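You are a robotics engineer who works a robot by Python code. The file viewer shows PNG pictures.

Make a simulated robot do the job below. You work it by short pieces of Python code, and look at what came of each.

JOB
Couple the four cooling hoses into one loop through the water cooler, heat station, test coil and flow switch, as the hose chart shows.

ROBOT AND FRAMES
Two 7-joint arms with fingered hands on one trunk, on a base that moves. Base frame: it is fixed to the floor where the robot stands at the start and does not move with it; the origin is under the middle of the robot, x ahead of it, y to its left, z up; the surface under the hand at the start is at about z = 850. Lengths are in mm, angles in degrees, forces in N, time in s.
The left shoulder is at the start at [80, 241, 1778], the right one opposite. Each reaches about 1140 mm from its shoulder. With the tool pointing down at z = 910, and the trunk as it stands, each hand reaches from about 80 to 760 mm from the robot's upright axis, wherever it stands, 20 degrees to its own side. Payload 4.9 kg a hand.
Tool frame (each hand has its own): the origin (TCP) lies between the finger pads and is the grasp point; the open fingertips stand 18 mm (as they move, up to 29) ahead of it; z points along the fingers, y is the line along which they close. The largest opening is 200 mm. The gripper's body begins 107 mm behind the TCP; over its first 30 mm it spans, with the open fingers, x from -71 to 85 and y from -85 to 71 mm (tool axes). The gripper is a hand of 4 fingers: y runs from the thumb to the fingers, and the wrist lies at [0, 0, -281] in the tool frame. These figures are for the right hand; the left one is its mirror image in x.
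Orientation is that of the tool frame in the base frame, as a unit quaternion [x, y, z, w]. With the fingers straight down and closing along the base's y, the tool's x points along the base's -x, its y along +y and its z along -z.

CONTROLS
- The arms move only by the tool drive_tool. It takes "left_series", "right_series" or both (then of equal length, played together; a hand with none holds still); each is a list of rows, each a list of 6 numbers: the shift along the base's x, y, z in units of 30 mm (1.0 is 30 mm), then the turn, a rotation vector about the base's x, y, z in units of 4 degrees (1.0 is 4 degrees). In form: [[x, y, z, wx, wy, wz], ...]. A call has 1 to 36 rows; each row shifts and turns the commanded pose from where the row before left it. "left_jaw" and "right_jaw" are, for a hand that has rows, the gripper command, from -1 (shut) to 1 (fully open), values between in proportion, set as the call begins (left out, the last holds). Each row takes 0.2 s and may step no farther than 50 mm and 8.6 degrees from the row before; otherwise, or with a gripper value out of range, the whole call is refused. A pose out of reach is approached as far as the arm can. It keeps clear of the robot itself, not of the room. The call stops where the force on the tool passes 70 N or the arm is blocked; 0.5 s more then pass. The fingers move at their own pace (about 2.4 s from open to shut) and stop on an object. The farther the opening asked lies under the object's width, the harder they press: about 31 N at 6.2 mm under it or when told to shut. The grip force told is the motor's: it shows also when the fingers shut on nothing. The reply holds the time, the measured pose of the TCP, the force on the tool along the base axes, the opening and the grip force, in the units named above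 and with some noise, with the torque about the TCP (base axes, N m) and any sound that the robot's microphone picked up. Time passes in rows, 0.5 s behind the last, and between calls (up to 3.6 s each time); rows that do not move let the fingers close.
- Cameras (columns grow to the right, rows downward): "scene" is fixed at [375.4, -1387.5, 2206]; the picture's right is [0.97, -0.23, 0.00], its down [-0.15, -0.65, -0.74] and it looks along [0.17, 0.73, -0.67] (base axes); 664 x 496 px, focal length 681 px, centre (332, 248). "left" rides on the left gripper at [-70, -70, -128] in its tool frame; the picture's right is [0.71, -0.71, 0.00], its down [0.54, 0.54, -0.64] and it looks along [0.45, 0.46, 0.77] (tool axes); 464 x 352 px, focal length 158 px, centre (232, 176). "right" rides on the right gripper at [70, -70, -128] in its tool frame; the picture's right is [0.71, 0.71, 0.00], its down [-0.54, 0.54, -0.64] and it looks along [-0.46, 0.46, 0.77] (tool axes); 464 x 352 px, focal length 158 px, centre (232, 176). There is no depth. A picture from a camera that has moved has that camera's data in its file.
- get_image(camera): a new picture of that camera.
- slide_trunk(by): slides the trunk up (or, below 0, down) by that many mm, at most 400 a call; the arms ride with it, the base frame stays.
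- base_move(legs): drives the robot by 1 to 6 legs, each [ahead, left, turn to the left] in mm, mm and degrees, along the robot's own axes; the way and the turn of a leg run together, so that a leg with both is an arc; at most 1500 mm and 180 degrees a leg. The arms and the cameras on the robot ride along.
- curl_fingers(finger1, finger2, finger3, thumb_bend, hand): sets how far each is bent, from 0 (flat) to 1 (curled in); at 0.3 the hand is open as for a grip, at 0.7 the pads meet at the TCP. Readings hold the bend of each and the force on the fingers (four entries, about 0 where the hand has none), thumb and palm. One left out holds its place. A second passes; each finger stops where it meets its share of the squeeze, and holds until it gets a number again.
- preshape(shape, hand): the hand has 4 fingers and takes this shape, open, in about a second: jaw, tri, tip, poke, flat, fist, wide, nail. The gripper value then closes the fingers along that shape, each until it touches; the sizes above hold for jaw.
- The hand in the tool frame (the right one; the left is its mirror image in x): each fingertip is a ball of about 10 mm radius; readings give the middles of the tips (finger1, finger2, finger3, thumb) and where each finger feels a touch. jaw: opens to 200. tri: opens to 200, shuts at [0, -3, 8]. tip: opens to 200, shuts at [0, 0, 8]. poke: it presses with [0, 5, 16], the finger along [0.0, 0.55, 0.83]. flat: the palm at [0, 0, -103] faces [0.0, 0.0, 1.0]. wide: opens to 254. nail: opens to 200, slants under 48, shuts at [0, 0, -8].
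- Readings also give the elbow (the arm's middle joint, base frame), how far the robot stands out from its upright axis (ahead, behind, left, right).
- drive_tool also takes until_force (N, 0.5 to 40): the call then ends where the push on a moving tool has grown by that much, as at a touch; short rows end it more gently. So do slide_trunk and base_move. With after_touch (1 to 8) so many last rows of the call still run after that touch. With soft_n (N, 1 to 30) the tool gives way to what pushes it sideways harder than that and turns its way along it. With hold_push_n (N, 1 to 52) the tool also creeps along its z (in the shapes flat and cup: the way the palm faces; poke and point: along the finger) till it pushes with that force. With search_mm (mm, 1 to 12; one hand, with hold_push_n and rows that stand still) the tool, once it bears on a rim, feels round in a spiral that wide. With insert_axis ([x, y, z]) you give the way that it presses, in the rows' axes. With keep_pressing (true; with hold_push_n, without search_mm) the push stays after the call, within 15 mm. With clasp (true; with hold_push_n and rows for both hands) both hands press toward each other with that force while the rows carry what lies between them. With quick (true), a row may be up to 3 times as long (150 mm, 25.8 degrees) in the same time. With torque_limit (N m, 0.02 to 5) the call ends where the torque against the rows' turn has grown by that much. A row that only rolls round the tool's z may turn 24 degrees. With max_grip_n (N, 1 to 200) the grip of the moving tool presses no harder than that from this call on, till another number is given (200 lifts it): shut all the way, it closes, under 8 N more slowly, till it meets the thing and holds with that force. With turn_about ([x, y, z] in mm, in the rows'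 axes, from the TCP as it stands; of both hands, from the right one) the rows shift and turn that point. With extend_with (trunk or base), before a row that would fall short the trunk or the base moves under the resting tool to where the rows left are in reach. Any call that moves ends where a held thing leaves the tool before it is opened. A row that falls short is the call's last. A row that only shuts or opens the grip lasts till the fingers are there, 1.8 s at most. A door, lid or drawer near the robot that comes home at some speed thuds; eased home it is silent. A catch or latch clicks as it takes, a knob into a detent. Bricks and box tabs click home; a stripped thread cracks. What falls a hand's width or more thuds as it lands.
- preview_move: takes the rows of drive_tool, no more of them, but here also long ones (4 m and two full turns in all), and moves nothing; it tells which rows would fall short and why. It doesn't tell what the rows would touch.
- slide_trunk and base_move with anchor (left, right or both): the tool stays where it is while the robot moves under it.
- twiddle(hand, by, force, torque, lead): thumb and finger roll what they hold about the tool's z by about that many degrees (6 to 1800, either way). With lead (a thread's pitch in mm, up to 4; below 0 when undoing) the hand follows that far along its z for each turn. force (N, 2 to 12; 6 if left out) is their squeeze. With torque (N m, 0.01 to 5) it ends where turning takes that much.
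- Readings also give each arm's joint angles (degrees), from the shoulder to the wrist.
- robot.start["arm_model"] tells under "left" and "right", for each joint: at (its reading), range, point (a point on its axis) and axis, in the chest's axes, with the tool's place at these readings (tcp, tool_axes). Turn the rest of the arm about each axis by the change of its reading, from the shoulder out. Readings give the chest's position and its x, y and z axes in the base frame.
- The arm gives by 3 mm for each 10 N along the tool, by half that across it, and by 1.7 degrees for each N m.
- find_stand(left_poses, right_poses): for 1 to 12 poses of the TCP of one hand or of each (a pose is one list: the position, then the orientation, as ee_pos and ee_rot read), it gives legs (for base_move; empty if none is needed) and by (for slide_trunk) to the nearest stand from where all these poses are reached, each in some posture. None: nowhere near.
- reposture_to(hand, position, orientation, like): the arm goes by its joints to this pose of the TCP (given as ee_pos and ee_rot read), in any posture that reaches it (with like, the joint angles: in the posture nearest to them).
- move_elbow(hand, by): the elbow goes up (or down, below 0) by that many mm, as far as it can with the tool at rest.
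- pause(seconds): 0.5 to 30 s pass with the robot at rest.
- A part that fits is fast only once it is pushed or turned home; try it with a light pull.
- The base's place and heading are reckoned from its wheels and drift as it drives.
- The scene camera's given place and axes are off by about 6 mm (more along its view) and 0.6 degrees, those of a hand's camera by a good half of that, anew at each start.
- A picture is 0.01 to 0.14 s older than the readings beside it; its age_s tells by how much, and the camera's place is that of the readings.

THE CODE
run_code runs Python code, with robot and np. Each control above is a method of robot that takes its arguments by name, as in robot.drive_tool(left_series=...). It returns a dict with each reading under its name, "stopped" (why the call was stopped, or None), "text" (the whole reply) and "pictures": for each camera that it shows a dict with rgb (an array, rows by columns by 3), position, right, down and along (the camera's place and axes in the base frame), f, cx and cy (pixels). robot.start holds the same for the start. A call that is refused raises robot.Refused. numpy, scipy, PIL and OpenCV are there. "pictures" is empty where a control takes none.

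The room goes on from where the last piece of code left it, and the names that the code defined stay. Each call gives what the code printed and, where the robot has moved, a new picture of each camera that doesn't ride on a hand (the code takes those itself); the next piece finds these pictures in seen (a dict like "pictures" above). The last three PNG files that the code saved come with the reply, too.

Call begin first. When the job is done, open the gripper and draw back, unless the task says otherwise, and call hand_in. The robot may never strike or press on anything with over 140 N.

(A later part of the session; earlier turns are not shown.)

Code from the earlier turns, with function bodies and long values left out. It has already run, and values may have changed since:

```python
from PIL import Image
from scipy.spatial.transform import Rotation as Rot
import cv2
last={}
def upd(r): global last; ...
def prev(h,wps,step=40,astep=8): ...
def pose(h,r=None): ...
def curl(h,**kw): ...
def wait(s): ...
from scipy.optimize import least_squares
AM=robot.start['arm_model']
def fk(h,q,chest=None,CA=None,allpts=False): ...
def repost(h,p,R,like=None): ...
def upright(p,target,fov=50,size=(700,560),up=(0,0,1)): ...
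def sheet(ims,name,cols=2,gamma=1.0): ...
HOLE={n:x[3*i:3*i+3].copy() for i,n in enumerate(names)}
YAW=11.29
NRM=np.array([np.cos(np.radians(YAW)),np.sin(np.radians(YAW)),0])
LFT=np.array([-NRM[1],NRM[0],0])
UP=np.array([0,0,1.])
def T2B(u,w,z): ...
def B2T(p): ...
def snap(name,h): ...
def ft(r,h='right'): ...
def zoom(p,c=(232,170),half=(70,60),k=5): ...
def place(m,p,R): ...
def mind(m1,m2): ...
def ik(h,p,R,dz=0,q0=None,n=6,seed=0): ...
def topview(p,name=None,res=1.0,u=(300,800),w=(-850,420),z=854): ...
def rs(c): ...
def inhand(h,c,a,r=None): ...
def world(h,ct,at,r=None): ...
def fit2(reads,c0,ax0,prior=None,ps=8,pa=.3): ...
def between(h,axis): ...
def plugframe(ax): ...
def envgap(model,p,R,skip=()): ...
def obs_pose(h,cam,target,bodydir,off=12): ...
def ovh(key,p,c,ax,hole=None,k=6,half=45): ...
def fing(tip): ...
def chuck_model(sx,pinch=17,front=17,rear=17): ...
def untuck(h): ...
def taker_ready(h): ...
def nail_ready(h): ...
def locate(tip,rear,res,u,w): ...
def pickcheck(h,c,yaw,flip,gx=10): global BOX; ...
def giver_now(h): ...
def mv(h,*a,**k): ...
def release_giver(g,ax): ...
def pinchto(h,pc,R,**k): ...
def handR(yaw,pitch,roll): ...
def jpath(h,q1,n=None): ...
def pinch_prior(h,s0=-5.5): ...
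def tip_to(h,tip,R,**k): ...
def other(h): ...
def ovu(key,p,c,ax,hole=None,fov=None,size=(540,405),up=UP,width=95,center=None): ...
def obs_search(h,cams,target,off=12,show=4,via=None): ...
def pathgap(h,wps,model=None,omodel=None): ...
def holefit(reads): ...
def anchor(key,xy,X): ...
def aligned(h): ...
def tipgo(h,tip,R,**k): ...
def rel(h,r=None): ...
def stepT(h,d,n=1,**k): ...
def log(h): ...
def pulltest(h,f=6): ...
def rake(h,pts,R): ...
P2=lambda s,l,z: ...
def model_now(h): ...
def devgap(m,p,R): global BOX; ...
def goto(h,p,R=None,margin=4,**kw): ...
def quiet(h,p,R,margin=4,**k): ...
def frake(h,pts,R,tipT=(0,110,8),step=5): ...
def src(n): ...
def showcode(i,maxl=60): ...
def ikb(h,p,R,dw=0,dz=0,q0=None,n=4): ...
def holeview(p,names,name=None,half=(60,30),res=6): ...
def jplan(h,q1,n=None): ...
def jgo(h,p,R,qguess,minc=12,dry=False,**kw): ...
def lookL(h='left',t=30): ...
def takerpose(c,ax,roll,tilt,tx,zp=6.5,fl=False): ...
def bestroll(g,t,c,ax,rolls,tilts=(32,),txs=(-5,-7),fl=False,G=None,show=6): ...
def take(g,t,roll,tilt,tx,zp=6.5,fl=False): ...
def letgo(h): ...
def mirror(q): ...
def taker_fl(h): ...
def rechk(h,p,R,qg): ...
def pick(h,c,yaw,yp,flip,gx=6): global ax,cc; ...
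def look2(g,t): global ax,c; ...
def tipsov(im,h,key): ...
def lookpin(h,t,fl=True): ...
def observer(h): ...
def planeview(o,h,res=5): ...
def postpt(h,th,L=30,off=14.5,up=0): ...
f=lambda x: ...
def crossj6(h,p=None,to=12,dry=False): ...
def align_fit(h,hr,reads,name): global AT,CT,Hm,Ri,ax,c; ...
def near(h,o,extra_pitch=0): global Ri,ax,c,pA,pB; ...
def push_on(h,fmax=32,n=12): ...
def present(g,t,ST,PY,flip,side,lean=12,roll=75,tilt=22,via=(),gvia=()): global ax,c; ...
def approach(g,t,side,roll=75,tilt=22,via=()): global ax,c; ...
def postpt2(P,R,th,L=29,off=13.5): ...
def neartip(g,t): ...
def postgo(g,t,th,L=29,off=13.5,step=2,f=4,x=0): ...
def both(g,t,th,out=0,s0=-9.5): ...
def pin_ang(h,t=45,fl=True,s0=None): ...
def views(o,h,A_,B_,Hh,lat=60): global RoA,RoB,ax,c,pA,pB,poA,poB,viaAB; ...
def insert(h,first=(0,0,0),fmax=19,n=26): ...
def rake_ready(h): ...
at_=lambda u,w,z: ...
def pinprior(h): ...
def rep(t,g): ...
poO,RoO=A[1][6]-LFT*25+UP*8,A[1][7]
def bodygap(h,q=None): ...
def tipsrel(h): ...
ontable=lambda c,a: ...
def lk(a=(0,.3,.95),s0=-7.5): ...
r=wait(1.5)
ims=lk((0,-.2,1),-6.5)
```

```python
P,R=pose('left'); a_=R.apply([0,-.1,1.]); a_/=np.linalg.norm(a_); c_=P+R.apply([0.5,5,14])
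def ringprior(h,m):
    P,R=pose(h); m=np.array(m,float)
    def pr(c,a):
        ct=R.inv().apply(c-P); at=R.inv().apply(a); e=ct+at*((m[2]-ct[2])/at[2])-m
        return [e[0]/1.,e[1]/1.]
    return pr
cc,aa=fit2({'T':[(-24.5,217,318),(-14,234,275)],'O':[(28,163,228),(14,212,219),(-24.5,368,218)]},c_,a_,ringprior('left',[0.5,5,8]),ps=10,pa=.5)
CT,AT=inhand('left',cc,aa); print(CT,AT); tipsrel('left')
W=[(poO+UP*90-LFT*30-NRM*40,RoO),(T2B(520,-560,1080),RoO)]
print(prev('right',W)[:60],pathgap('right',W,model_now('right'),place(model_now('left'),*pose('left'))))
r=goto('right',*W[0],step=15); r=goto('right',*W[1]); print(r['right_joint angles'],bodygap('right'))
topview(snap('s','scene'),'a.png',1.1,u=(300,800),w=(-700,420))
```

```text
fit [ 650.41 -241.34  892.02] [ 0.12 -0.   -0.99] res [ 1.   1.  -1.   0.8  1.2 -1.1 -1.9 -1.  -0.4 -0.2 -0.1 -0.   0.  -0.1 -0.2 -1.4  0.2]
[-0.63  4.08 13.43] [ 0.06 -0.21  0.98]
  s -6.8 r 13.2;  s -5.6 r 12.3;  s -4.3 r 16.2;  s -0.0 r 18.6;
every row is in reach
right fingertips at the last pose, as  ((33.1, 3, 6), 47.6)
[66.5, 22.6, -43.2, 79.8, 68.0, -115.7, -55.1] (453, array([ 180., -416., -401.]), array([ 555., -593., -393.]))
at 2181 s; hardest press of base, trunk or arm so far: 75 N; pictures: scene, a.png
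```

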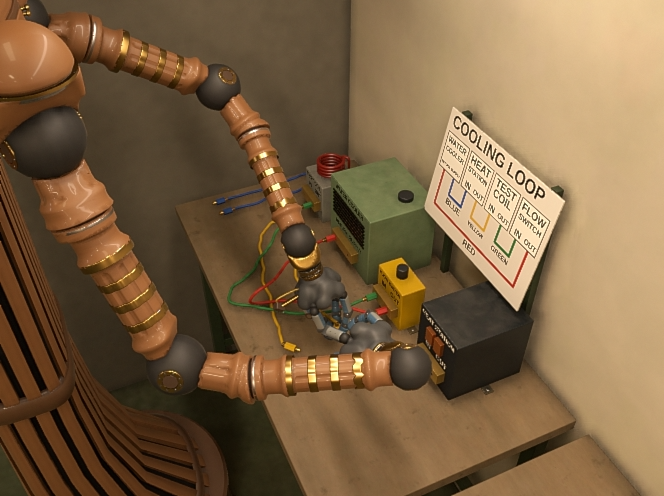

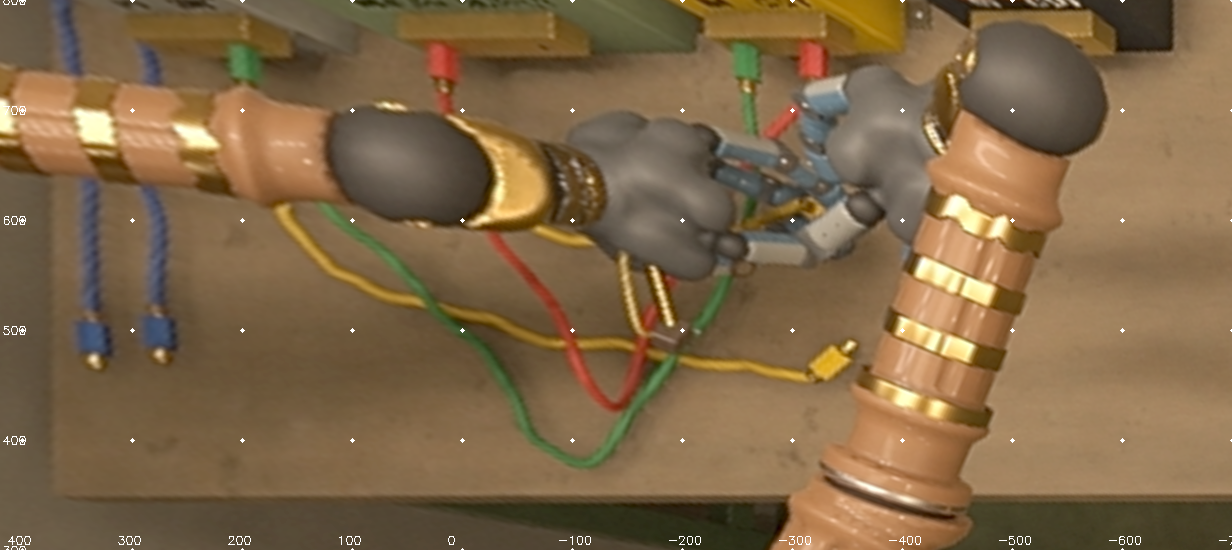

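```python
print(B2T(last['left_elbow']),last['left_joint angles'],bodygap('left'))
pr_=T2B(520,-560,1080); Rr_=handR(YAW+30,-75,60)
for ro in (0,45,90,135,-45,-90): print(ro,ik('right',pr_,handR(YAW+30,-70,ro),q0=[20,20,-10,90,20,-80,-40])[0][:4])
print(np.degrees((pose('right')[1].inv()*handR(YAW+30,-70,0)).as_rotvec()))
W=[(T2B(540,-350,980),handR(YAW-35,-66,0)),(T2B(430,-300,1060),handR(YAW-25,-66,-10)),(T2B(400,-200,1130),handR(YAW-10,-66,-30)),(T2B(430,-50,1130),handR(YAW,-60,-60)),(T2B(560,80,1050),handR(YAW+5,-40,-110)),(T2B(640,180,950),handR(YAW+8,-15,-135))]
q=last['left_joint angles']
for p_,R_ in W:
    o=ik('left',p_,R_,q0=q)[0]; q=o[2]; print(o[:4],bodygap('left',q)[0])
```

```text
[ 449.18   24.44 1426.2 ] [1.6, 63.5, -121.6, 72.0, 50.5, -42.5, 57.2] (500, array([ 465.,  213., -216.]), array([ 536., -108., -469.]))
0 (0.0, 11.0, array([ -29.,   -1.,   51.,  117.,   17., -104.,  -47.]), array([  81., -455., 1196.]))
45 (0.0, 11.0, array([ -28.,   -1.,   51.,  117.,   17., -104.,   -2.]), array([  81., -455., 1196.]))
90 (0.0, 11.0, array([ -28.,   -1.,   51.,  117.,   17., -104.,   42.]), array([  81., -455., 1196.]))
135 (0.0, 11.0, array([ -27.,   -1.,   49.,  117.,   17., -104.,   87.]), array([  81., -454., 1196.]))
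-45 (0.0, 11.0, array([ -31.,   -1.,   54.,  117.,   17., -104.,  -92.]), array([  81., -455., 1196.]))
-90 (0.1, 12.0, array([ -59.,   -4.,   79.,  117.,   20., -103., -134.]), array([  72., -476., 1197.]))
[ 12.19 -45.65   7.18]
(0.1, 40.0, array([ 21.,  20., -78.,  93.,  10., -75.,  25.]), array([ 223.,   65., 1229.])) 341
(0.0, 29.0, array([  30.,   45., -113.,  117.,   18.,  -86.,   81.]), array([ 341.,  163., 1319.])) 351
(0.0, 13.0, array([  37.,   55., -120.,  134.,   22.,  -97.,  122.]), array([ 365.,  227., 1375.])) 306
(0.1, 7.0, array([  73.,   50., -132.,  140.,    6.,  -92.,  136.]), array([ 184.,  350., 1341.])) 338
(0.1, 0.0, array([ 102.,   42., -137.,  119.,  -16.,  -56.,  172.]), array([  29.,  322., 1293.])) 430
(0.0, 10.0, array([  84.,   43., -137.,   82.,  111.,   48.,   82.]), array([ 118.,  322., 1297.])) 501
at 2181 s; hardest press of base, trunk or arm so far: 75 N; pictures: none, as the robot has not moved
```

```python
Rr_=handR(YAW-10,-70,0); pr_=T2B(540,-640,1100)
print(prev('right',[(pr_,Rr_)])[:60],pathgap('right',[(pr_,Rr_)],model_now('right'),place(model_now('left'),*pose('left'))))
r=goto('right',pr_,Rr_); print(r['right_joint angles'],bodygap('right')[0])
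r=mv('left',T2B(550,-350,975),handR(YAW-35,-70,0),step=10); ft(r,'left')
r=upd(robot.move_elbow(hand='left',by=-170)); print(r['stopped'],r['left_joint angles'],bodygap('left'),B2T(r['left_ee_pos'])); ft(r,'left')
r=mv('left',T2B(470,-320,1000),handR(YAW-30,-74,-10),step=10); ft(r,'left'); print(r['left_joint angles'],bodygap('left'))
r=upd(robot.slide_trunk(by=110)); print(r['stopped']); ft(r,'left')
s=snap('s','scene'); Image.fromarray(np.asarray(s['rgb'])).crop((180,150,420,390)).resize((960,960),Image.BICUBIC).save('a.png')
```

```text
every row is in reach
right fingertips at the last pose, as  ((165.7, 8, 2), 158.4)
[79.2, 3.2, -55.5, 117.7, 7.3, -99.9, -11.8] 308
  bend [0.7, 0.66, 0.69, 0.7] tips [[-12.2, -1.4, 6.0], [-0.5, 17.3, 10.5], [14.1, -2.0, 7.1], [-0.8, -14.1, 9.5]] F [11.0, 6.3, 10.5, 0.0, 0.0, 0.0] ft [1.0, -0.2, -1.5] z 975.7
None [18.1, 36.5, -90.8, 88.9, 24.2, -72.7, 39.6] (419, array([ 339.,  281., -358.]), array([ 491., -103., -401.])) [ 550.17 -349.78  975.6 ]
  bend [0.7, 0.66, 0.69, 0.7] tips [[-12.2, -1.4, 6.0], [-0.5, 17.3, 10.5], [14.1, -2.0, 7.1], [-0.8, -14.1, 9.5]] F [10.9, 6.4, 10.0, 0.0, 0.0, 0.1] ft [0.3, -0.1, -0.8] z 975.6
  bend [0.7, 0.66, 0.69, 0.7] tips [[-12.2, -1.4, 6.0], [-0.5, 17.3, 10.5], [14.1, -2.0, 7.1], [-0.8, -14.1, 9.5]] F [10.9, 6.7, 9.8, 0.1, 0.1, 0.0] ft [0.7, -0.2, -1.7] z 1000.3
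[28.0, 28.3, -95.5, 102.1, 17.3, -86.0, 52.8] (364, array([ 278.,  300., -394.]), array([ 420.,  -89., -372.]))
None
  bend [0.7, 0.66, 0.69, 0.7] tips [[-11.5, -0.7, 6.1], [-0.5, 17.3, 10.5], [13.1, -2.2, 7.0], [-0.8, -14.1, 9.5]] F [10.6, 6.6, 10.0, 0.0, 0.0, 0.0] ft [-0.5, 0.3, -0.3] z 1109.5
at 2194 s; hardest press of base, trunk or arm so far: 75 N; pictures: scene, a.png
```

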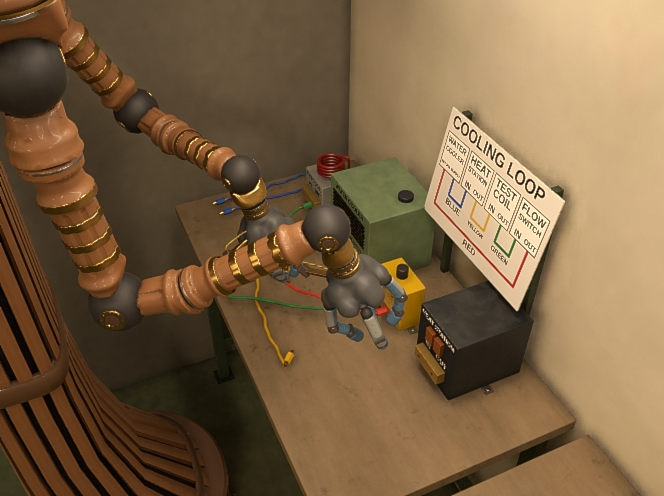

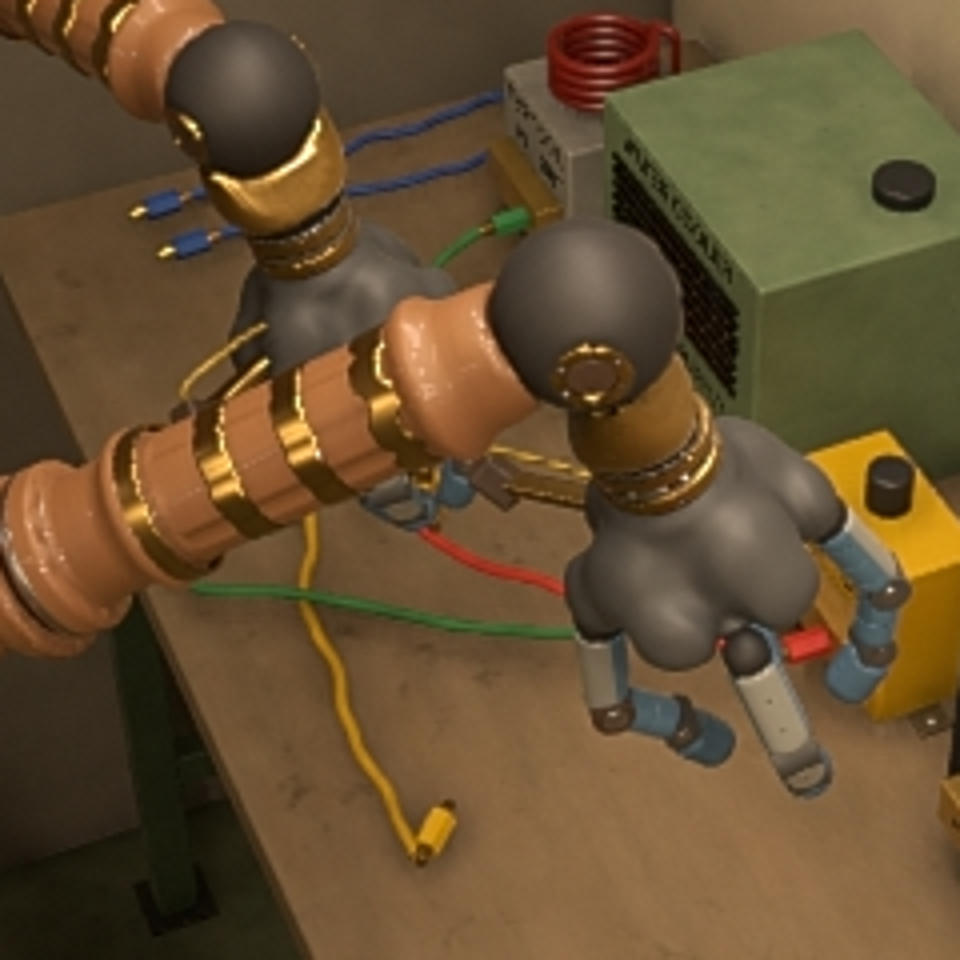

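```python
b=snap('b','left'); o=snap('o','right')
q=upright(o,T2B(520,-120,930),70,(800,600),UP)
Image.fromarray(np.asarray(q['rgb']).astype(np.uint8)).save('a.png')
Image.fromarray(zoom(b,(232,176),(232,176),2)).save('b.png')
```

```text
at 2194 s; hardest press of base, trunk or arm so far: 75 N; pictures: a.png, b.png
```

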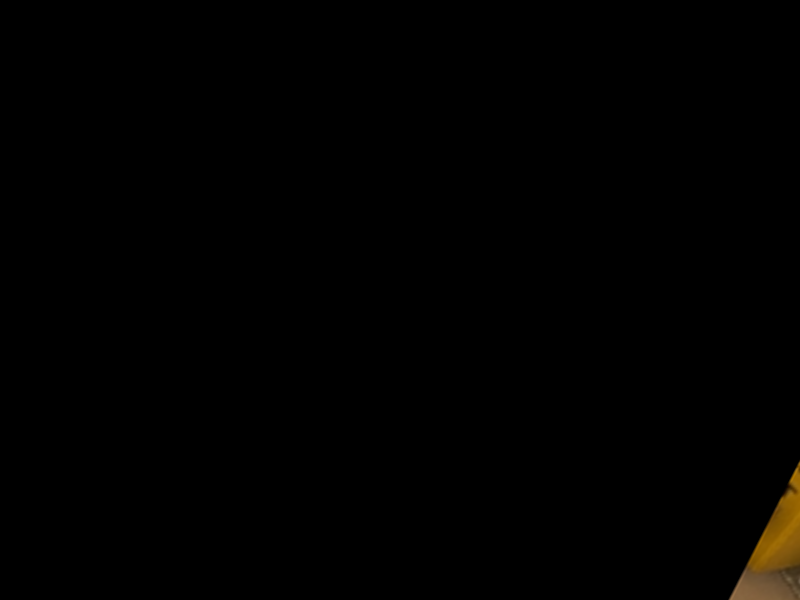

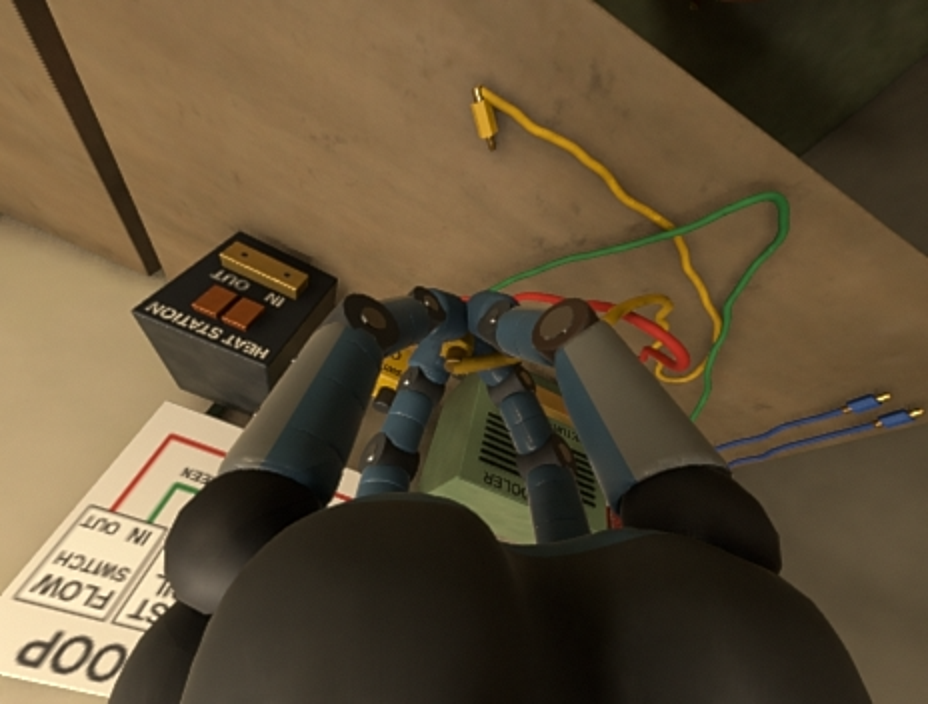

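```python
tg=T2B(520,-150,960)
A=obs_search('right',[T2B(470,-760,1120),T2B(420,-740,1150),T2B(560,-760,1150)],tg,off=25,show=6)
for x in A[:6]:
    o=ik('right',x[6],x[7],q0=last['right_joint angles'])[0]; print(o[:4],bodygap('right',o[2])[0])
```

```text
905 (True, array([ 420., -740., 1150.]), 270, 187.1, 197.2) [ 480.31 -597.07 1103.97]
897 (True, array([ 420., -740., 1150.]), 240, 197.5, 180.4) [ 475.6  -590.89 1120.69]
892 (True, array([ 470., -760., 1120.]), 240, 150.5, 207.4) [ 513.23 -605.64 1097.93]
883 (True, array([ 420., -740., 1150.]), 210, 236.9, 168.5) [ 462.73 -584.92 1132.47]
879 (True, array([ 470., -760., 1120.]), 210, 190.0, 193.1) [ 500.23 -601.33 1110.28]
873 (True, array([ 560., -760., 1150.]), 210, 145.5, 214.7) [ 567.91 -599.35 1132.28]
(4.2, 3.0, array([  46.,   47.,  -71.,   12.,  105., -112.,  -96.]), array([ 308., -653., 1460.])) 569
(0.0, 21.0, array([  73.,   50.,  -97.,   56.,  111.,  -94., -101.]), array([ 182., -747., 1460.])) 596
(1.6, 8.0, array([  44.,   50.,  -71.,   13.,  100., -107., -123.]), array([ 325., -652., 1475.])) 580
(0.1, 18.0, array([  89.,   49., -102.,   78.,  101.,  -84., -117.]), array([  93., -764., 1452.])) 588
(0.0, 25.0, array([  74.,   49.,  -94.,   59.,  104.,  -90., -128.]), array([ 174., -745., 1454.])) 592
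(0.0, 19.0, array([  55.,   54.,  -86.,   42.,  105.,  -96., -133.]), array([ 285., -711., 1490.])) 607
at 2194 s; hardest press of base, trunk or arm so far: 75 N; pictures: scene
```

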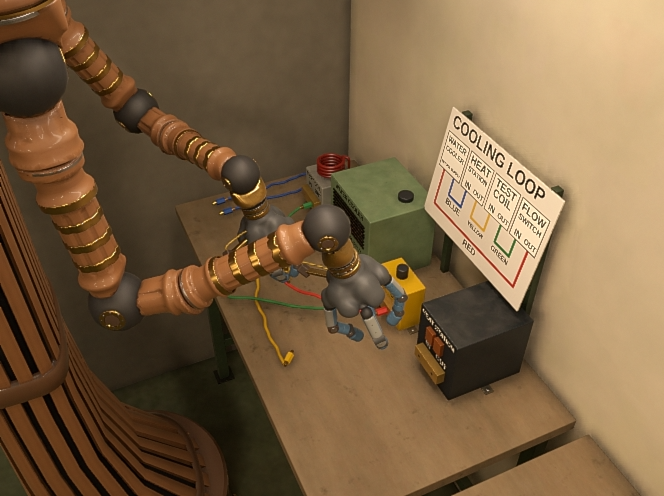

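```python
r=goto('right',T2B(540,-700,990),handR(YAW-15,-70,0)); print(r['right_joint angles'],bodygap('right')[0])
def scn(box=(180,170,400,390),sz=560): return np.array(Image.fromarray(np.asarray(snap('s','scene')['rgb'])).crop(box).resize((sz,sz),Image.LANCZOS))
ims=[scn()]
for p_,R_ in [(T2B(400,-270,1100),handR(YAW-20,-85,-10)),(T2B(370,-170,1080),handR(YAW-10,-88,-10))]:
    o=ik('left',p_,R_,q0=last['left_joint angles'])[0]; print(o[:4],bodygap('left',o[2])[0])
    r=mv('left',p_,R_,step=10,astep=3,until_force=6); ft(r,'left'); print(r['left_joint angles'],bodygap('left')[0]); ims.append(scn())
ims.append(cv2.resize(np.asarray(snap('b','left')['rgb']),(560,425)))
sheet(ims,'a.png',2,.8)
```

```text
[79.1, 1.8, -49.6, 87.4, 7.0, -69.1, -16.5] 300
(0.0, 33.0, array([  24.,   51., -114.,  106.,   41.,  -81.,   85.]), array([ 379.,  145., 1460.])) 401
  bend [0.7, 0.66, 0.69, 0.7] tips [[-11.5, -0.7, 6.1], [-0.5, 17.3, 10.5], [13.7, -1.3, 7.0], [-0.8, -14.1, 9.5]] F [10.9, 6.7, 9.6, 0.1, 0.1, 0.0] ft [-0.2, 0.9, 0.4] z 1099.7
[38.0, 23.7, -101.9, 106.9, 19.4, -97.2, 59.6] 337
(0.0, 23.0, array([  40.,   51., -124.,  113.,   39.,  -81.,   90.]), array([ 332.,  234., 1457.])) 383
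  bend [0.7, 0.66, 0.69, 0.7] tips [[-11.5, -0.7, 6.1], [-0.5, 17.3, 10.5], [13.8, -2.0, 6.7], [-0.8, -14.1, 9.5]] F [11.0, 6.8, 9.5, 0.0, 0.0, 0.0] ft [0.3, -0.3, -0.4] z 1080.0
[61.5, 30.0, -122.5, 113.9, 23.2, -94.7, 68.3] 352
at 2206 s; hardest press of base, trunk or arm so far: 75 N; pictures: scene, a.png
```

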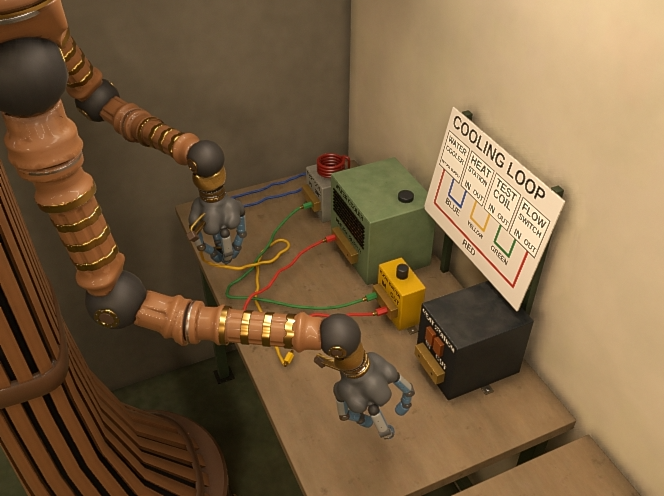

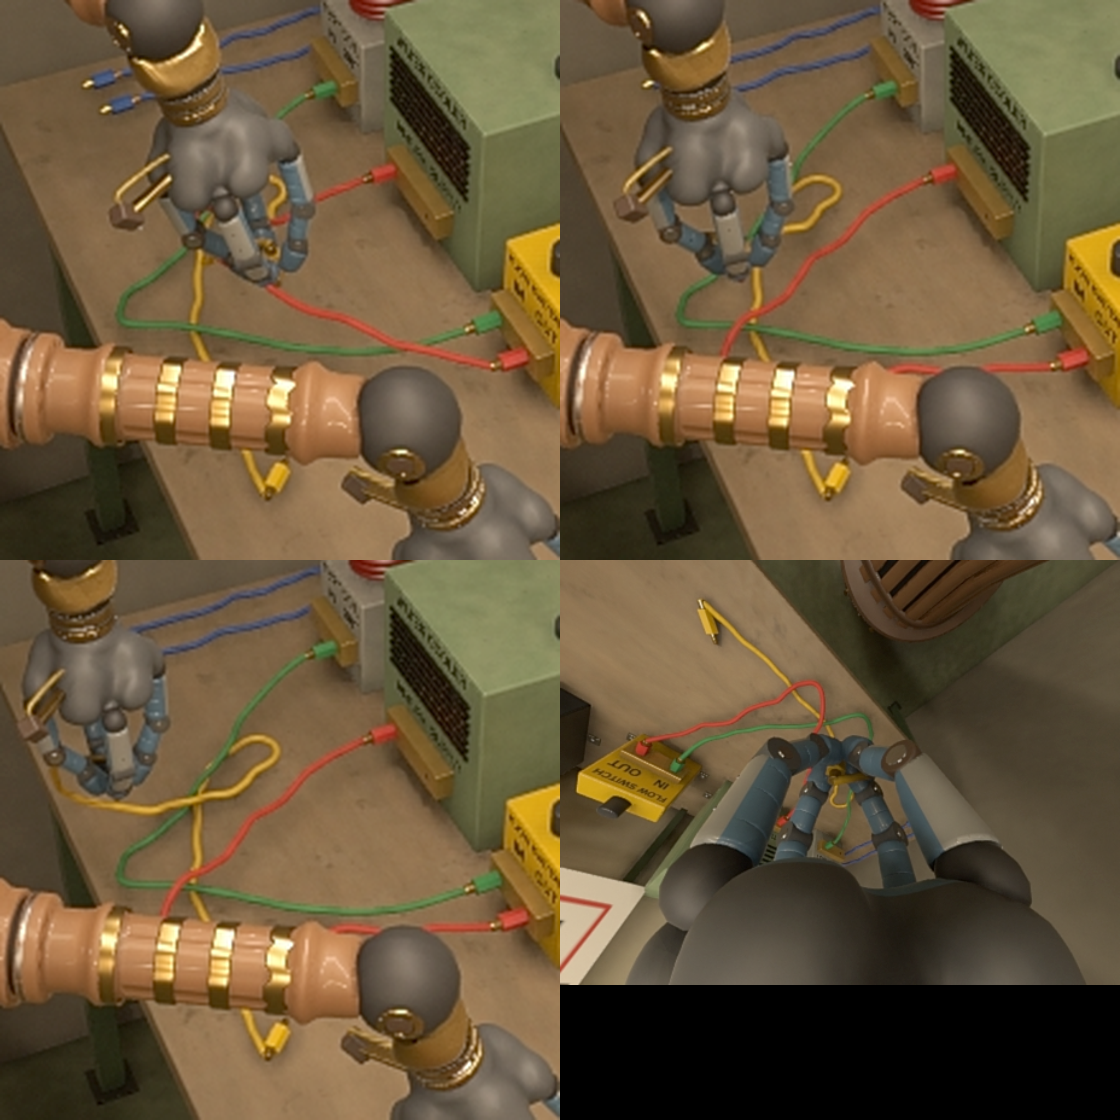

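```python
r=mv('left',T2B(480,-110,1110),handR(YAW-5,-80,-20),step=12,astep=3); print(r['left_joint angles'],bodygap('left'),B2T(r['left_elbow']))
r=mv('left',T2B(580,-40,1140),handR(YAW,-68,-40),step=12,astep=3); print(r['left_joint angles'],bodygap('left'),B2T(r['left_elbow'])); ft(r,'left')
r=goto('right',T2B(540,-640,1130),handR(YAW-15,-70,0))
r=upd(robot.slide_trunk(by=-100)); print(r['stopped'],r['chest position'])
r=upd(robot.move_elbow(hand='left',by=-60)); print(r['stopped'],r['left_joint angles'],bodygap('left'),B2T(r['left_elbow'])); ft(r,'left')
```

```text
[64.8, 30.8, -112.8, 112.8, 20.6, -92.5, 71.0] (410, array([ 200.,  416., -390.]), array([ 448.,   85., -364.])) [ 183.11  229.19 1363.7 ]
[72.3, 27.9, -106.9, 111.9, 12.2, -85.1, 82.5] (429, array([ 172.,  415., -399.]), array([ 488.,  150., -350.])) [ 154.93  230.02 1355.8 ]
  bend [0.7, 0.66, 0.69, 0.7] tips [[-11.5, -0.7, 6.1], [0.4, 17.1, 11.5], [13.8, -2.0, 6.7], [-0.8, -14.1, 9.5]] F [10.7, 6.8, 10.9, 0.0, 0.0, 0.0] ft [0.0, -0.3, 0.2] z 1141.1
None [16.3, -187.7, 1654.1]
None [96.8, 7.3, -114.0, 111.7, -0.4, -87.6, 59.4] (302, array([ 107.,  282., -445.]), array([ 489.,  151., -351.])) [  88.85   97.7  1208.9 ]
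  bend [0.7, 0.66, 0.69, 0.7] tips [[-11.5, -0.7, 6.1], [0.4, 17.1, 11.5], [13.8, -2.0, 6.7], [-0.8, -14.1, 9.5]] F [10.7, 6.9, 10.6, 0.1, 0.1, 0.0] ft [-0.3, 0.9, -0.7] z 1039.6
at 2219 s; hardest press of base, trunk or arm so far: 75 N; pictures: scene
```

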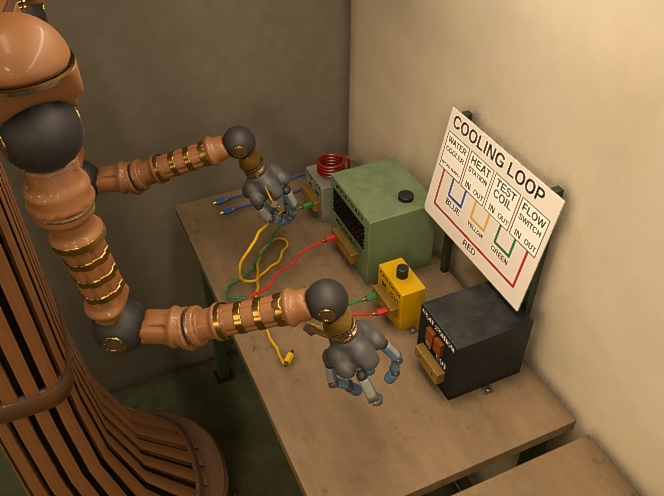

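```python
def ikb(h,p,R,q0,gmin=250,wmax=250):
    chest=np.array(last['chest position']); CA=np.array(last['chest axes']).T
    rg=np.array(AM[h]['range']); mid=rg.mean(1); hw=(rg[:,1]-rg[:,0])/2
    def f(q):
        a,b=fk(h,q,chest,CA); P=fk(h,q,chest,CA,True); el,wr=CA.T@(P[3]-chest),CA.T@(P[5]-chest)
        g=min(np.hypot(*(el+(wr-el)*s)[:2]) for s in np.linspace(0,1,9))
        return np.r_[(a-p),(b*R.inv()).as_rotvec()*300,3*((q-mid)/hw)**3,(q[0]-q0[0])*.01,max(0,gmin-g)*.2,max(0,B2T(P[3])[1]-wmax)*.2]
    o=least_squares(f,np.clip(q0,rg[:,0]+1,rg[:,1]-1),bounds=(rg[:,0],rg[:,1]),max_nfev=100)
    return round(float(np.linalg.norm(o.fun[:6])),1),np.round(o.x,1)
def jcheck(h,q1):
    q0=np.array(last[h+'_joint angles']); ps=jplan(h,q1); m=model_now(h); oh=other(h); M=place(model_now(oh),*pose(oh))
    g=min(envgap(m,a,A) for a,A in ps); d=min(mind(M,place(m,a,A))[0] for a,A in ps[::2]); Q=[q0+(np.array(q1)-q0)*s for s in np.linspace(0,1,11)]
    bg=min(bodygap(h,q)[0] for q in Q); ew=max(B2T(fk(h,q,allpts=True)[3])[1] for q in Q)
    print(q1,'env',g,'other',d,'body',bg,'elbow w',round(ew),[np.round(B2T(a)).astype(int).tolist() for a,A in ps[::max(1,len(ps)//6)]]); return g[0],d,bg,ew
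P,R=pose('left')
e,q1=ikb('left',P,R,[0,7,-17,112,0,-88,59]); print(e); jcheck('left',q1)
Rl=handR(YAW+8,-12,-135); pl=T2B(620,170,1010)
for qg in ([10,5,5,85,60,20,90],[10,5,5,85,10,20,140],[10,5,5,85,100,-20,40]):
    e,q2=ikb('left',pl,Rl,qg); print(e); jcheck('left',q2)
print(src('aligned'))
```

```text
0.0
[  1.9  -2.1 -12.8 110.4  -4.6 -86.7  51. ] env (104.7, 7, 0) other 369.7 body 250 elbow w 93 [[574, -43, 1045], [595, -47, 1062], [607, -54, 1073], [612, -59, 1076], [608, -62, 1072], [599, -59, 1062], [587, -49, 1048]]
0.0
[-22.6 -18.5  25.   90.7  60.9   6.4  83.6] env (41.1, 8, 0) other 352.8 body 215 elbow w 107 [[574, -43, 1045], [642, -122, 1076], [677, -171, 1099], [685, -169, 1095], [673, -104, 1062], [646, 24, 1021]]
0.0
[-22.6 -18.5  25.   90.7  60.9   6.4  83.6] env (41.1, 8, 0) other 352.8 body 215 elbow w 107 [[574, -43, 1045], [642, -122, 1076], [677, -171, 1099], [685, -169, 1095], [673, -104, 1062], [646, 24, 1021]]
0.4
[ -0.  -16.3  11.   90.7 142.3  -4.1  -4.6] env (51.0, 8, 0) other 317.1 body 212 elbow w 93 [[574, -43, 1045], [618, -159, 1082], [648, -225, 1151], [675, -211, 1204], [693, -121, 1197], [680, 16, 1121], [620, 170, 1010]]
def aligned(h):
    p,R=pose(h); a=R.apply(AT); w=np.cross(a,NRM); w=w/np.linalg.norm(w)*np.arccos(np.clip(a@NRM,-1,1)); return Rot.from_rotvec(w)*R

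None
at 2219 s; hardest press of base, trunk or arm so far: 75 N; pictures: none, as the robot has not moved
```

```python
e,q1=ikb('left',P,R,[0,7,-17,112,0,-88,59],gmin=275); chk=jcheck('left',q1)
if chk[2]>=250:
    try: r=repost('left',P,R,q1)
    except robot.Refused as e: print(e)
ft(last,'left'); print(bodygap('left'))
if not last['stopped']:
    r=upd(robot.base_move(legs=[[0,50,0]])); print(r['stopped'],B2T(r['chest position']))
    r=mv('left',T2B(590,140,1020),handR(YAW+8,-50,-100),step=12,astep=3); print(r['left_joint angles'],bodygap('left'),B2T(r['left_elbow'])); ft(r,'left')
    for qg in ([10,5,5,85,60,20,90],[10,5,5,85,10,20,140],[10,5,5,85,100,-20,40]):
        e,q2=ikb('left',pl,Rl,qg); print(e); jcheck('left',q2)
```

```text
[-66.5  -3.5  52.9 110.4  -2.5 -86.9  54.6] env (101.8, 7, 0) other 344.2 body 254 elbow w 93 [[574, -43, 1045], [605, -60, 1073], [615, -80, 1085], [608, -93, 1080], [592, -91, 1063], [579, -72, 1045], [580, -42, 1040]]
None [576.7, 72.5, 1039.1] [-58.0, -3.6, 44.1, 111.6, -3.1, -87.7, 54.9] [67.7, 81.7, 1205.4]
  bend [0.7, 0.66, 0.69, 0.7] tips [[-11.5, -0.7, 6.1], [0.4, 17.1, 11.5], [13.8, -2.0, 6.7], [-0.8, -14.1, 9.5]] F [10.7, 6.8, 10.6, 0.1, 0.1, 0.0] ft [0.4, 0.9, 0.1] z 1039.1
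(271, array([ 100.,  252., -447.]), array([ 490.,  150., -350.]))
None [ -22.11 -134.27 1654.5 ]
  goto err [-0.39 -3.06  0.76] 0.1 ["left joints allow a turn about the tool's z of: [270.0, -100.0]", 'hardest press of base, trunk or arm so far: 75 N', 'stops so far: 5, the hardest at 89 N']
  goto err [ 3.02  0.22 -0.62] 0.3 ["left joints allow a turn about the tool's z of: [310.0, -80.0]", 'hardest press of base, trunk or arm so far: 75 N', 'stops so far: 5, the hardest at 89 N']
[-41.4, -17.1, 33.5, 112.7, -4.9, -60.3, 121.8] (319, array([  16.,  320., -437.]), array([ 424.,  252., -417.])) [  -2.08  186.21 1216.8 ]
  bend [0.7, 0.66, 0.69, 0.7] tips [[-11.5, -0.7, 6.1], [0.4, 17.1, 11.5], [13.8, -2.0, 6.7], [-0.8, -14.1, 9.5]] F [10.7, 7.0, 10.6, 0.0, 0.0, 0.0] ft [-0.6, 0.2, -0.6] z 1020.5
0.0
[ -4.  -17.4   7.1  92.   62.1   6.1  76.4] env (97.3, 5, 3) other 504.0 body 251 elbow w 182 [[585, 135, 1023], [596, 94, 1008], [609, 69, 1008], [621, 66, 1016], [630, 89, 1023], [629, 132, 1020]]
0.0
[ -4.  -17.4   7.1  92.   62.1   6.1  76.4] env (97.3, 5, 3) other 504.0 body 251 elbow w 182 [[585, 135, 1023], [596, 94, 1008], [609, 69, 1008], [621, 66, 1016], [630, 89, 1023], [629, 132, 1020]]
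2.9
[ 11.7 -17.2  -2.6  92.1 164.   -2.9 -29.8] env (94.8, 8, 3) other 434.0 body 218 elbow w 182 [[585, 135, 1023], [579, 41, 1008], [587, -14, 1042], [609, -11, 1088], [630, 41, 1110], [636, 114, 1086], [623, 167, 1021]]
at 2238 s; hardest press of base, trunk or arm so far: 75 N; pictures: scene
```

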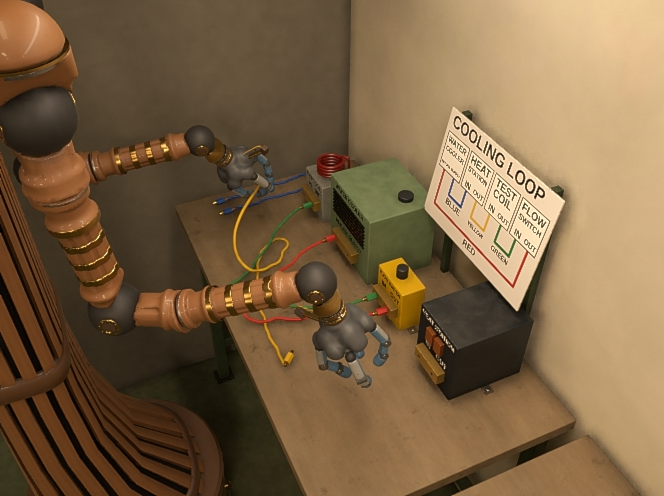

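```python
def alignR(R,AT):
    a=R.apply(AT); w=np.cross(a,NRM); w=w/np.linalg.norm(w)*np.arccos(np.clip(a@NRM,-1,1)); return Rot.from_rotvec(w)*R
Hh=HOLE['coilIN']
for ro in (-120,-135,-150,-165,180):
    Ri=alignR(handR(YAW,-10,ro),AT); pi_=Hh-NRM*0-Ri.apply(CT+28*AT); e,q=ikb('left',pi_,Ri,[0,-5,0,75,10,25,130])
    print(ro,B2T(Ri.apply([0,0,1])),envgap(model_now('left'),pi_,Ri),envgap(model_now('left'),pi_+NRM*14,Ri),e,q,bodygap('left',q)[0])
```

```text
-120 [ 0.98  0.21 -0.06] (1.4, 15, 11) (1.4, 15, 11) 0.0 [ 11.8   2.2  -7.   50.6  14.4  34.4 109.6] 279
-135 [ 0.98  0.19 -0.11] (16.1, 6, 11) (4.2, 11, 7) 0.0 [  3.5   0.3   2.9  55.9  11.1  27.8 126.2] 270
-150 [ 0.98  0.15 -0.15] (10.9, 6, 11) (4.2, 11, 7) 0.1 [-42.7  -1.6  48.5  59.8   9.6  22.5 143.1] 272
-165 [ 0.98  0.11 -0.19] (8.1, 6, 11) (4.2, 11, 7) 0.1 [-80.3 -11.   70.8  62.4  41.1  22.1 140. ] 331
180 [ 0.98  0.06 -0.21] (8.0, 6, 11) (4.2, 11, 7) 0.1 [-86.5 -17.4  68.1  63.7  54.3  22.8 149.8] 374
at 2238 s; hardest press of base, trunk or arm so far: 75 N; pictures: none, as the robot has not moved
```

```python
Ri=alignR(handR(YAW,-10,-138),AT)
R1=handR(YAW+3,-40,-110); p1=T2B(640,170,945)
e,q=ikb('left',p1,R1,last['left_joint angles']); print(e,q,envgap(model_now('left'),p1,R1))
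r=mv('left',p1,R1,step=10,astep=3); print(r['left_joint angles'],bodygap('left'),B2T(r['left_elbow'])); ft(r,'left')
crossj6('left',p=pose('left')[0]+UP*15,to=14,dry=True)
```

```text
0.0 [ -2.5  -9.4  10.2  93.5   7.1 -34.5 103.1] (63.5, 1, 11)
[-40.7, -13.8, 38.6, 94.5, 0.7, -33.9, 120.1] (309, array([  34.,  307., -441.]), array([ 441.,  299., -525.])) [  18.83  172.96 1212.7 ]
  bend [0.7, 0.66, 0.69, 0.7] tips [[-11.5, -0.7, 6.1], [0.4, 17.1, 11.5], [13.8, -2.0, 6.7], [-0.8, -14.1, 9.5]] F [10.7, 7.0, 10.5, 0.0, 0.1, 0.0] ft [-0.6, -0.2, 0.5] z 944.3
[-41. -17.  37.  79.   1.  14. 120.] [ 0.98 -0.06 -0.18] (57.6, 0, 11)
at 2241 s; hardest press of base, trunk or arm so far: 75 N; pictures: scene
```

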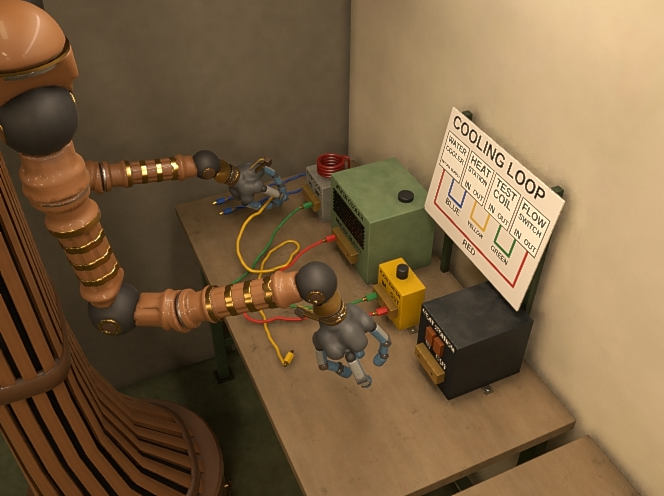

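```python
r=crossj6('left',p=pose('left')[0]+UP*10,to=18); ft(last,'left'); print(bodygap('left'))
pi_=Hh-NRM*30-Ri.apply(CT+28*AT)
print(prev('left',[(pi_-NRM*15+UP*15,Ri),(pi_,Ri),(pi_+NRM*44,Ri)])[:200])
if last['left_joint angles'][5]>5:
    r=mv('left',pi_-NRM*15+UP*15,Ri,step=8,astep=3); r=goto('left',pi_,Ri,step=4,until_force=4); ft(r,'left'); print(r['left_joint angles'],bodygap('left'),B2T(r['left_elbow']))
B=obs_search('right',[Hh-NRM*110-LFT*70+UP*280,Hh-NRM*90-LFT*90+UP*265,Hh-NRM*130-LFT*50+UP*300],Hh-NRM*25,show=5)
A=obs_search('right',[Hh-NRM*70-LFT*190+UP*170,Hh-NRM*80-LFT*200+UP*130,Hh-NRM*90-LFT*230+UP*130],Hh-NRM*25,show=6)
for L_ in (A[:5],B[:5]):
    for x in L_:
        e,q=ikb('right',x[6],x[7],[-30,20,30,70,0,-80,0]); print(e,q,bodygap('right',q)[0])
sheet([ovu('L',snap('b','left'),*world('left',CT,AT),Hh,center=pose('left')[0]+NRM*25)],'a.png',1)
```

```text
[-41. -15.  38.  76.   1.  18. 120.] [ 0.99 -0.06 -0.14] (51.6, 0, 11)
[-40.8, -15.4, 37.8, 75.7, 0.0, 18.3, 120.9] [641.4  170.02 954.  ]
  bend [0.7, 0.66, 0.69, 0.7] tips [[-11.5, -0.7, 6.1], [0.4, 17.1, 11.5], [13.8, -2.0, 6.7], [-0.8, -14.1, 9.5]] F [10.6, 7.1, 10.5, 0.0, 0.0, 0.1] ft [-0.5, 0.6, -0.7] z 954.0
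(315, array([  25.,  314., -439.]), array([ 378.,  326., -656.]))
every row is in reach
left fingertips at the last pose, as now bent (base frame): [[657.0, 332.0, 921.0], [658.0, 336.0, 899.0], [663.0, 314.0, 905.0], [666.0, 318.0, 922.0]]
  bend [0.7, 0.66, 0.69, 0.7] tips [[-11.5, -0.7, 6.1], [0.4, 17.1, 11.5], [13.8, -2.0, 6.7], [-0.8, -14.1, 9.5]] F [10.7, 6.9, 10.5, 0.0, 0.0, 0.0] ft [-0.5, 0.6, -0.2] z 913.0
[-24.3, -5.7, 25.7, 62.6, 22.1, 26.7, 122.3] (268, array([  75.,  257., -448.]), array([ 402.,  276., -703.])) [  59.69  122.28 1204.5 ]
975 (True, array([ 600.3 ,  144.01, 1209.4 ]), 330, 24.8, 85.7) [ 681.06  104.8  1074.78]
965 (True, array([ 600.3 ,  144.01, 1209.4 ]), 300, 18.5, 100.0) [ 705.36  128.77 1087.27]
957 (True, array([ 600.3 ,  144.01, 1209.4 ]), 0, 57.5, 60.1) [ 647.88   97.4  1061.93]
954 (True, array([ 620.3 ,  124.01, 1189.4 ]), 0, 41.7, 56.2) [ 661.49   89.81 1036.7 ]
949 (True, array([ 640.3 ,  104.01, 1174.4 ]), 0, 27.3, 47.4) [ 673.28   83.19 1017.36]
904 (True, array([ 660.3 ,    4.01, 1079.4 ]), 30, 38.8, 22.1) [651.07  75.   934.28]
863 (True, array([ 640.3 ,  -35.99, 1039.4 ]), 180, 30.6, 34.0) [ 675.13  121.8  1030.87]
862 (True, array([ 650.3 ,   -5.99, 1039.4 ]), 180, 21.2, 21.0) [ 683.06  151.39 1020.85]
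859 (True, array([ 660.3 ,    4.01, 1079.4 ]), 180, 17.6, 38.7) [ 685.64  157.82 1036.  ]
840 (True, array([ 640.3 ,  -35.99, 1039.4 ]), 150, 55.7, 18.6) [ 641.04  124.48 1018.56]
834 (True, array([ 660.3 ,    4.01, 1079.4 ]), 150, 38.8, 17.3) [ 651.07  156.1  1024.92]
0.0 [-35.6  21.6  20.5  49.4  59.4 -48.9  62. ] 283
0.0 [  2.2  33.4 -57.3  63.4  57.9 -41.4 -94.9] 405
0.0 [ -5.   38.  -56.3  55.8  57.9 -40.5 -92.8] 407
0.0 [ -8.5  43.6 -57.6  53.8  53.8 -49.1 -86.2] 422
0.0 [  12.8   35.9  -81.6   71.3   46.8  -28.2 -101.1] 433
0.0 [ -5.8  43.6 -58.   66.3  36.1 -69.   70.4] 431
0.0 [-11.9  56.9 -68.2  50.6  52.5 -66.4  41.8] 459
0.0 [-29.9  24.9 -11.1  77.    8.7 -73.3  84.5] 293
0.0 [-23.7  25.6 -15.9  72.2  17.2 -68.1  82.1] 313
0.0 [-26.6  26.5  -6.7  66.5  22.8 -65.7  73.9] 314
at 2251 s; hardest press of base, trunk or arm so far: 75 N; pictures: scene, a.png
```

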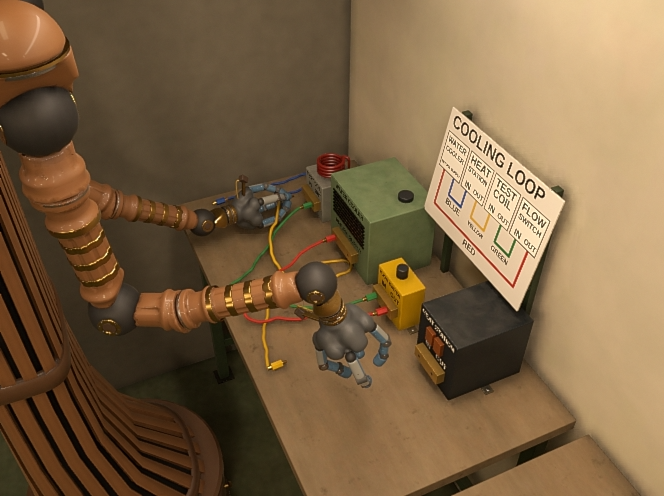

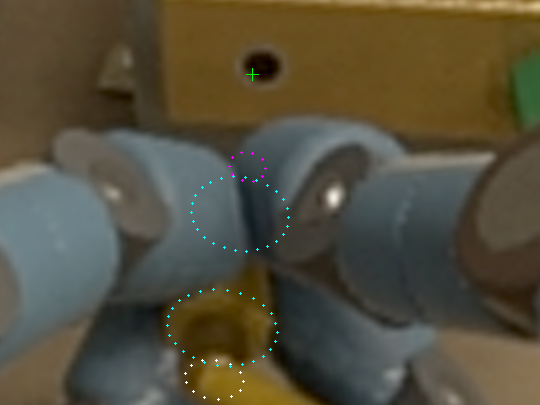

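```python
topview(snap('s','scene'),'b.png',1.1,u=(300,800),w=(-700,420))
A0=list(A[0]); A0[6]=A0[6]+UP*18-LFT*8
Rmid=Rot.from_rotvec((A0[7]*pose('right')[1].inv()).as_rotvec()/2)*pose('right')[1]
r=goto('right',T2B(590,-250,1050),Rmid); print(r['right_joint angles'],bodygap('right'))
r=goto('right',T2B(600,-80,1020),A0[7],step=20); print(r['right_joint angles'],bodygap('right'))
if bodygap('right')[0]>230 and not r['stopped']:
    print(views('right','left',A0,B[2],Hh,lat=40)); print(last['right_joint angles'],bodygap('right'))
```

```text
[49.5, 9.5, -57.1, 102.4, 32.3, -92.4, 59.5] (337, array([ 163., -294., -437.]), array([ 564., -232., -351.]))
[39.0, 4.1, -51.2, 86.0, 60.6, -63.6, 77.6] (291, array([ 140., -255., -444.]), array([ 543., -172., -494.]))
((38.8, 0, 0), 34.3) every row is in reach
right fingertips at the last pose, as now bent (base frame): [[635.0, 252.0, 1071.0], [648.0, 208.0, 1054.0], [601.0, 201.0, 103
  goto err [-3.24 -1.19 -0.  ] 0.2 ["right joints allow a turn about the tool's z of: [80.0, -360.0]", 'hardest press of base, trunk or arm so far: 75 N', 'stops so far: 5, the hardest at 89 N']
  bend [0.7, 0.66, 0.69, 0.7] tips [[-11.5, -0.7, 6.1], [0.4, 17.1, 11.5], [13.8, -2.0, 6.7], [-0.8, -14.1, 9.5]] F [10.6, 7.1, 10.5, 0.0, 0.0, 0.0] ft [-0.1, -0.1, -0.2] z 913.0
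True
[4.1, 39.9, -71.3, 79.2, 29.3, -65.6, 110.0] (436, array([ 373., -226., -333.]), array([ 573.,  137., -340.]))
at 2266 s; hardest press of base, trunk or arm so far: 75 N; pictures: scene, b.png, a.png
```

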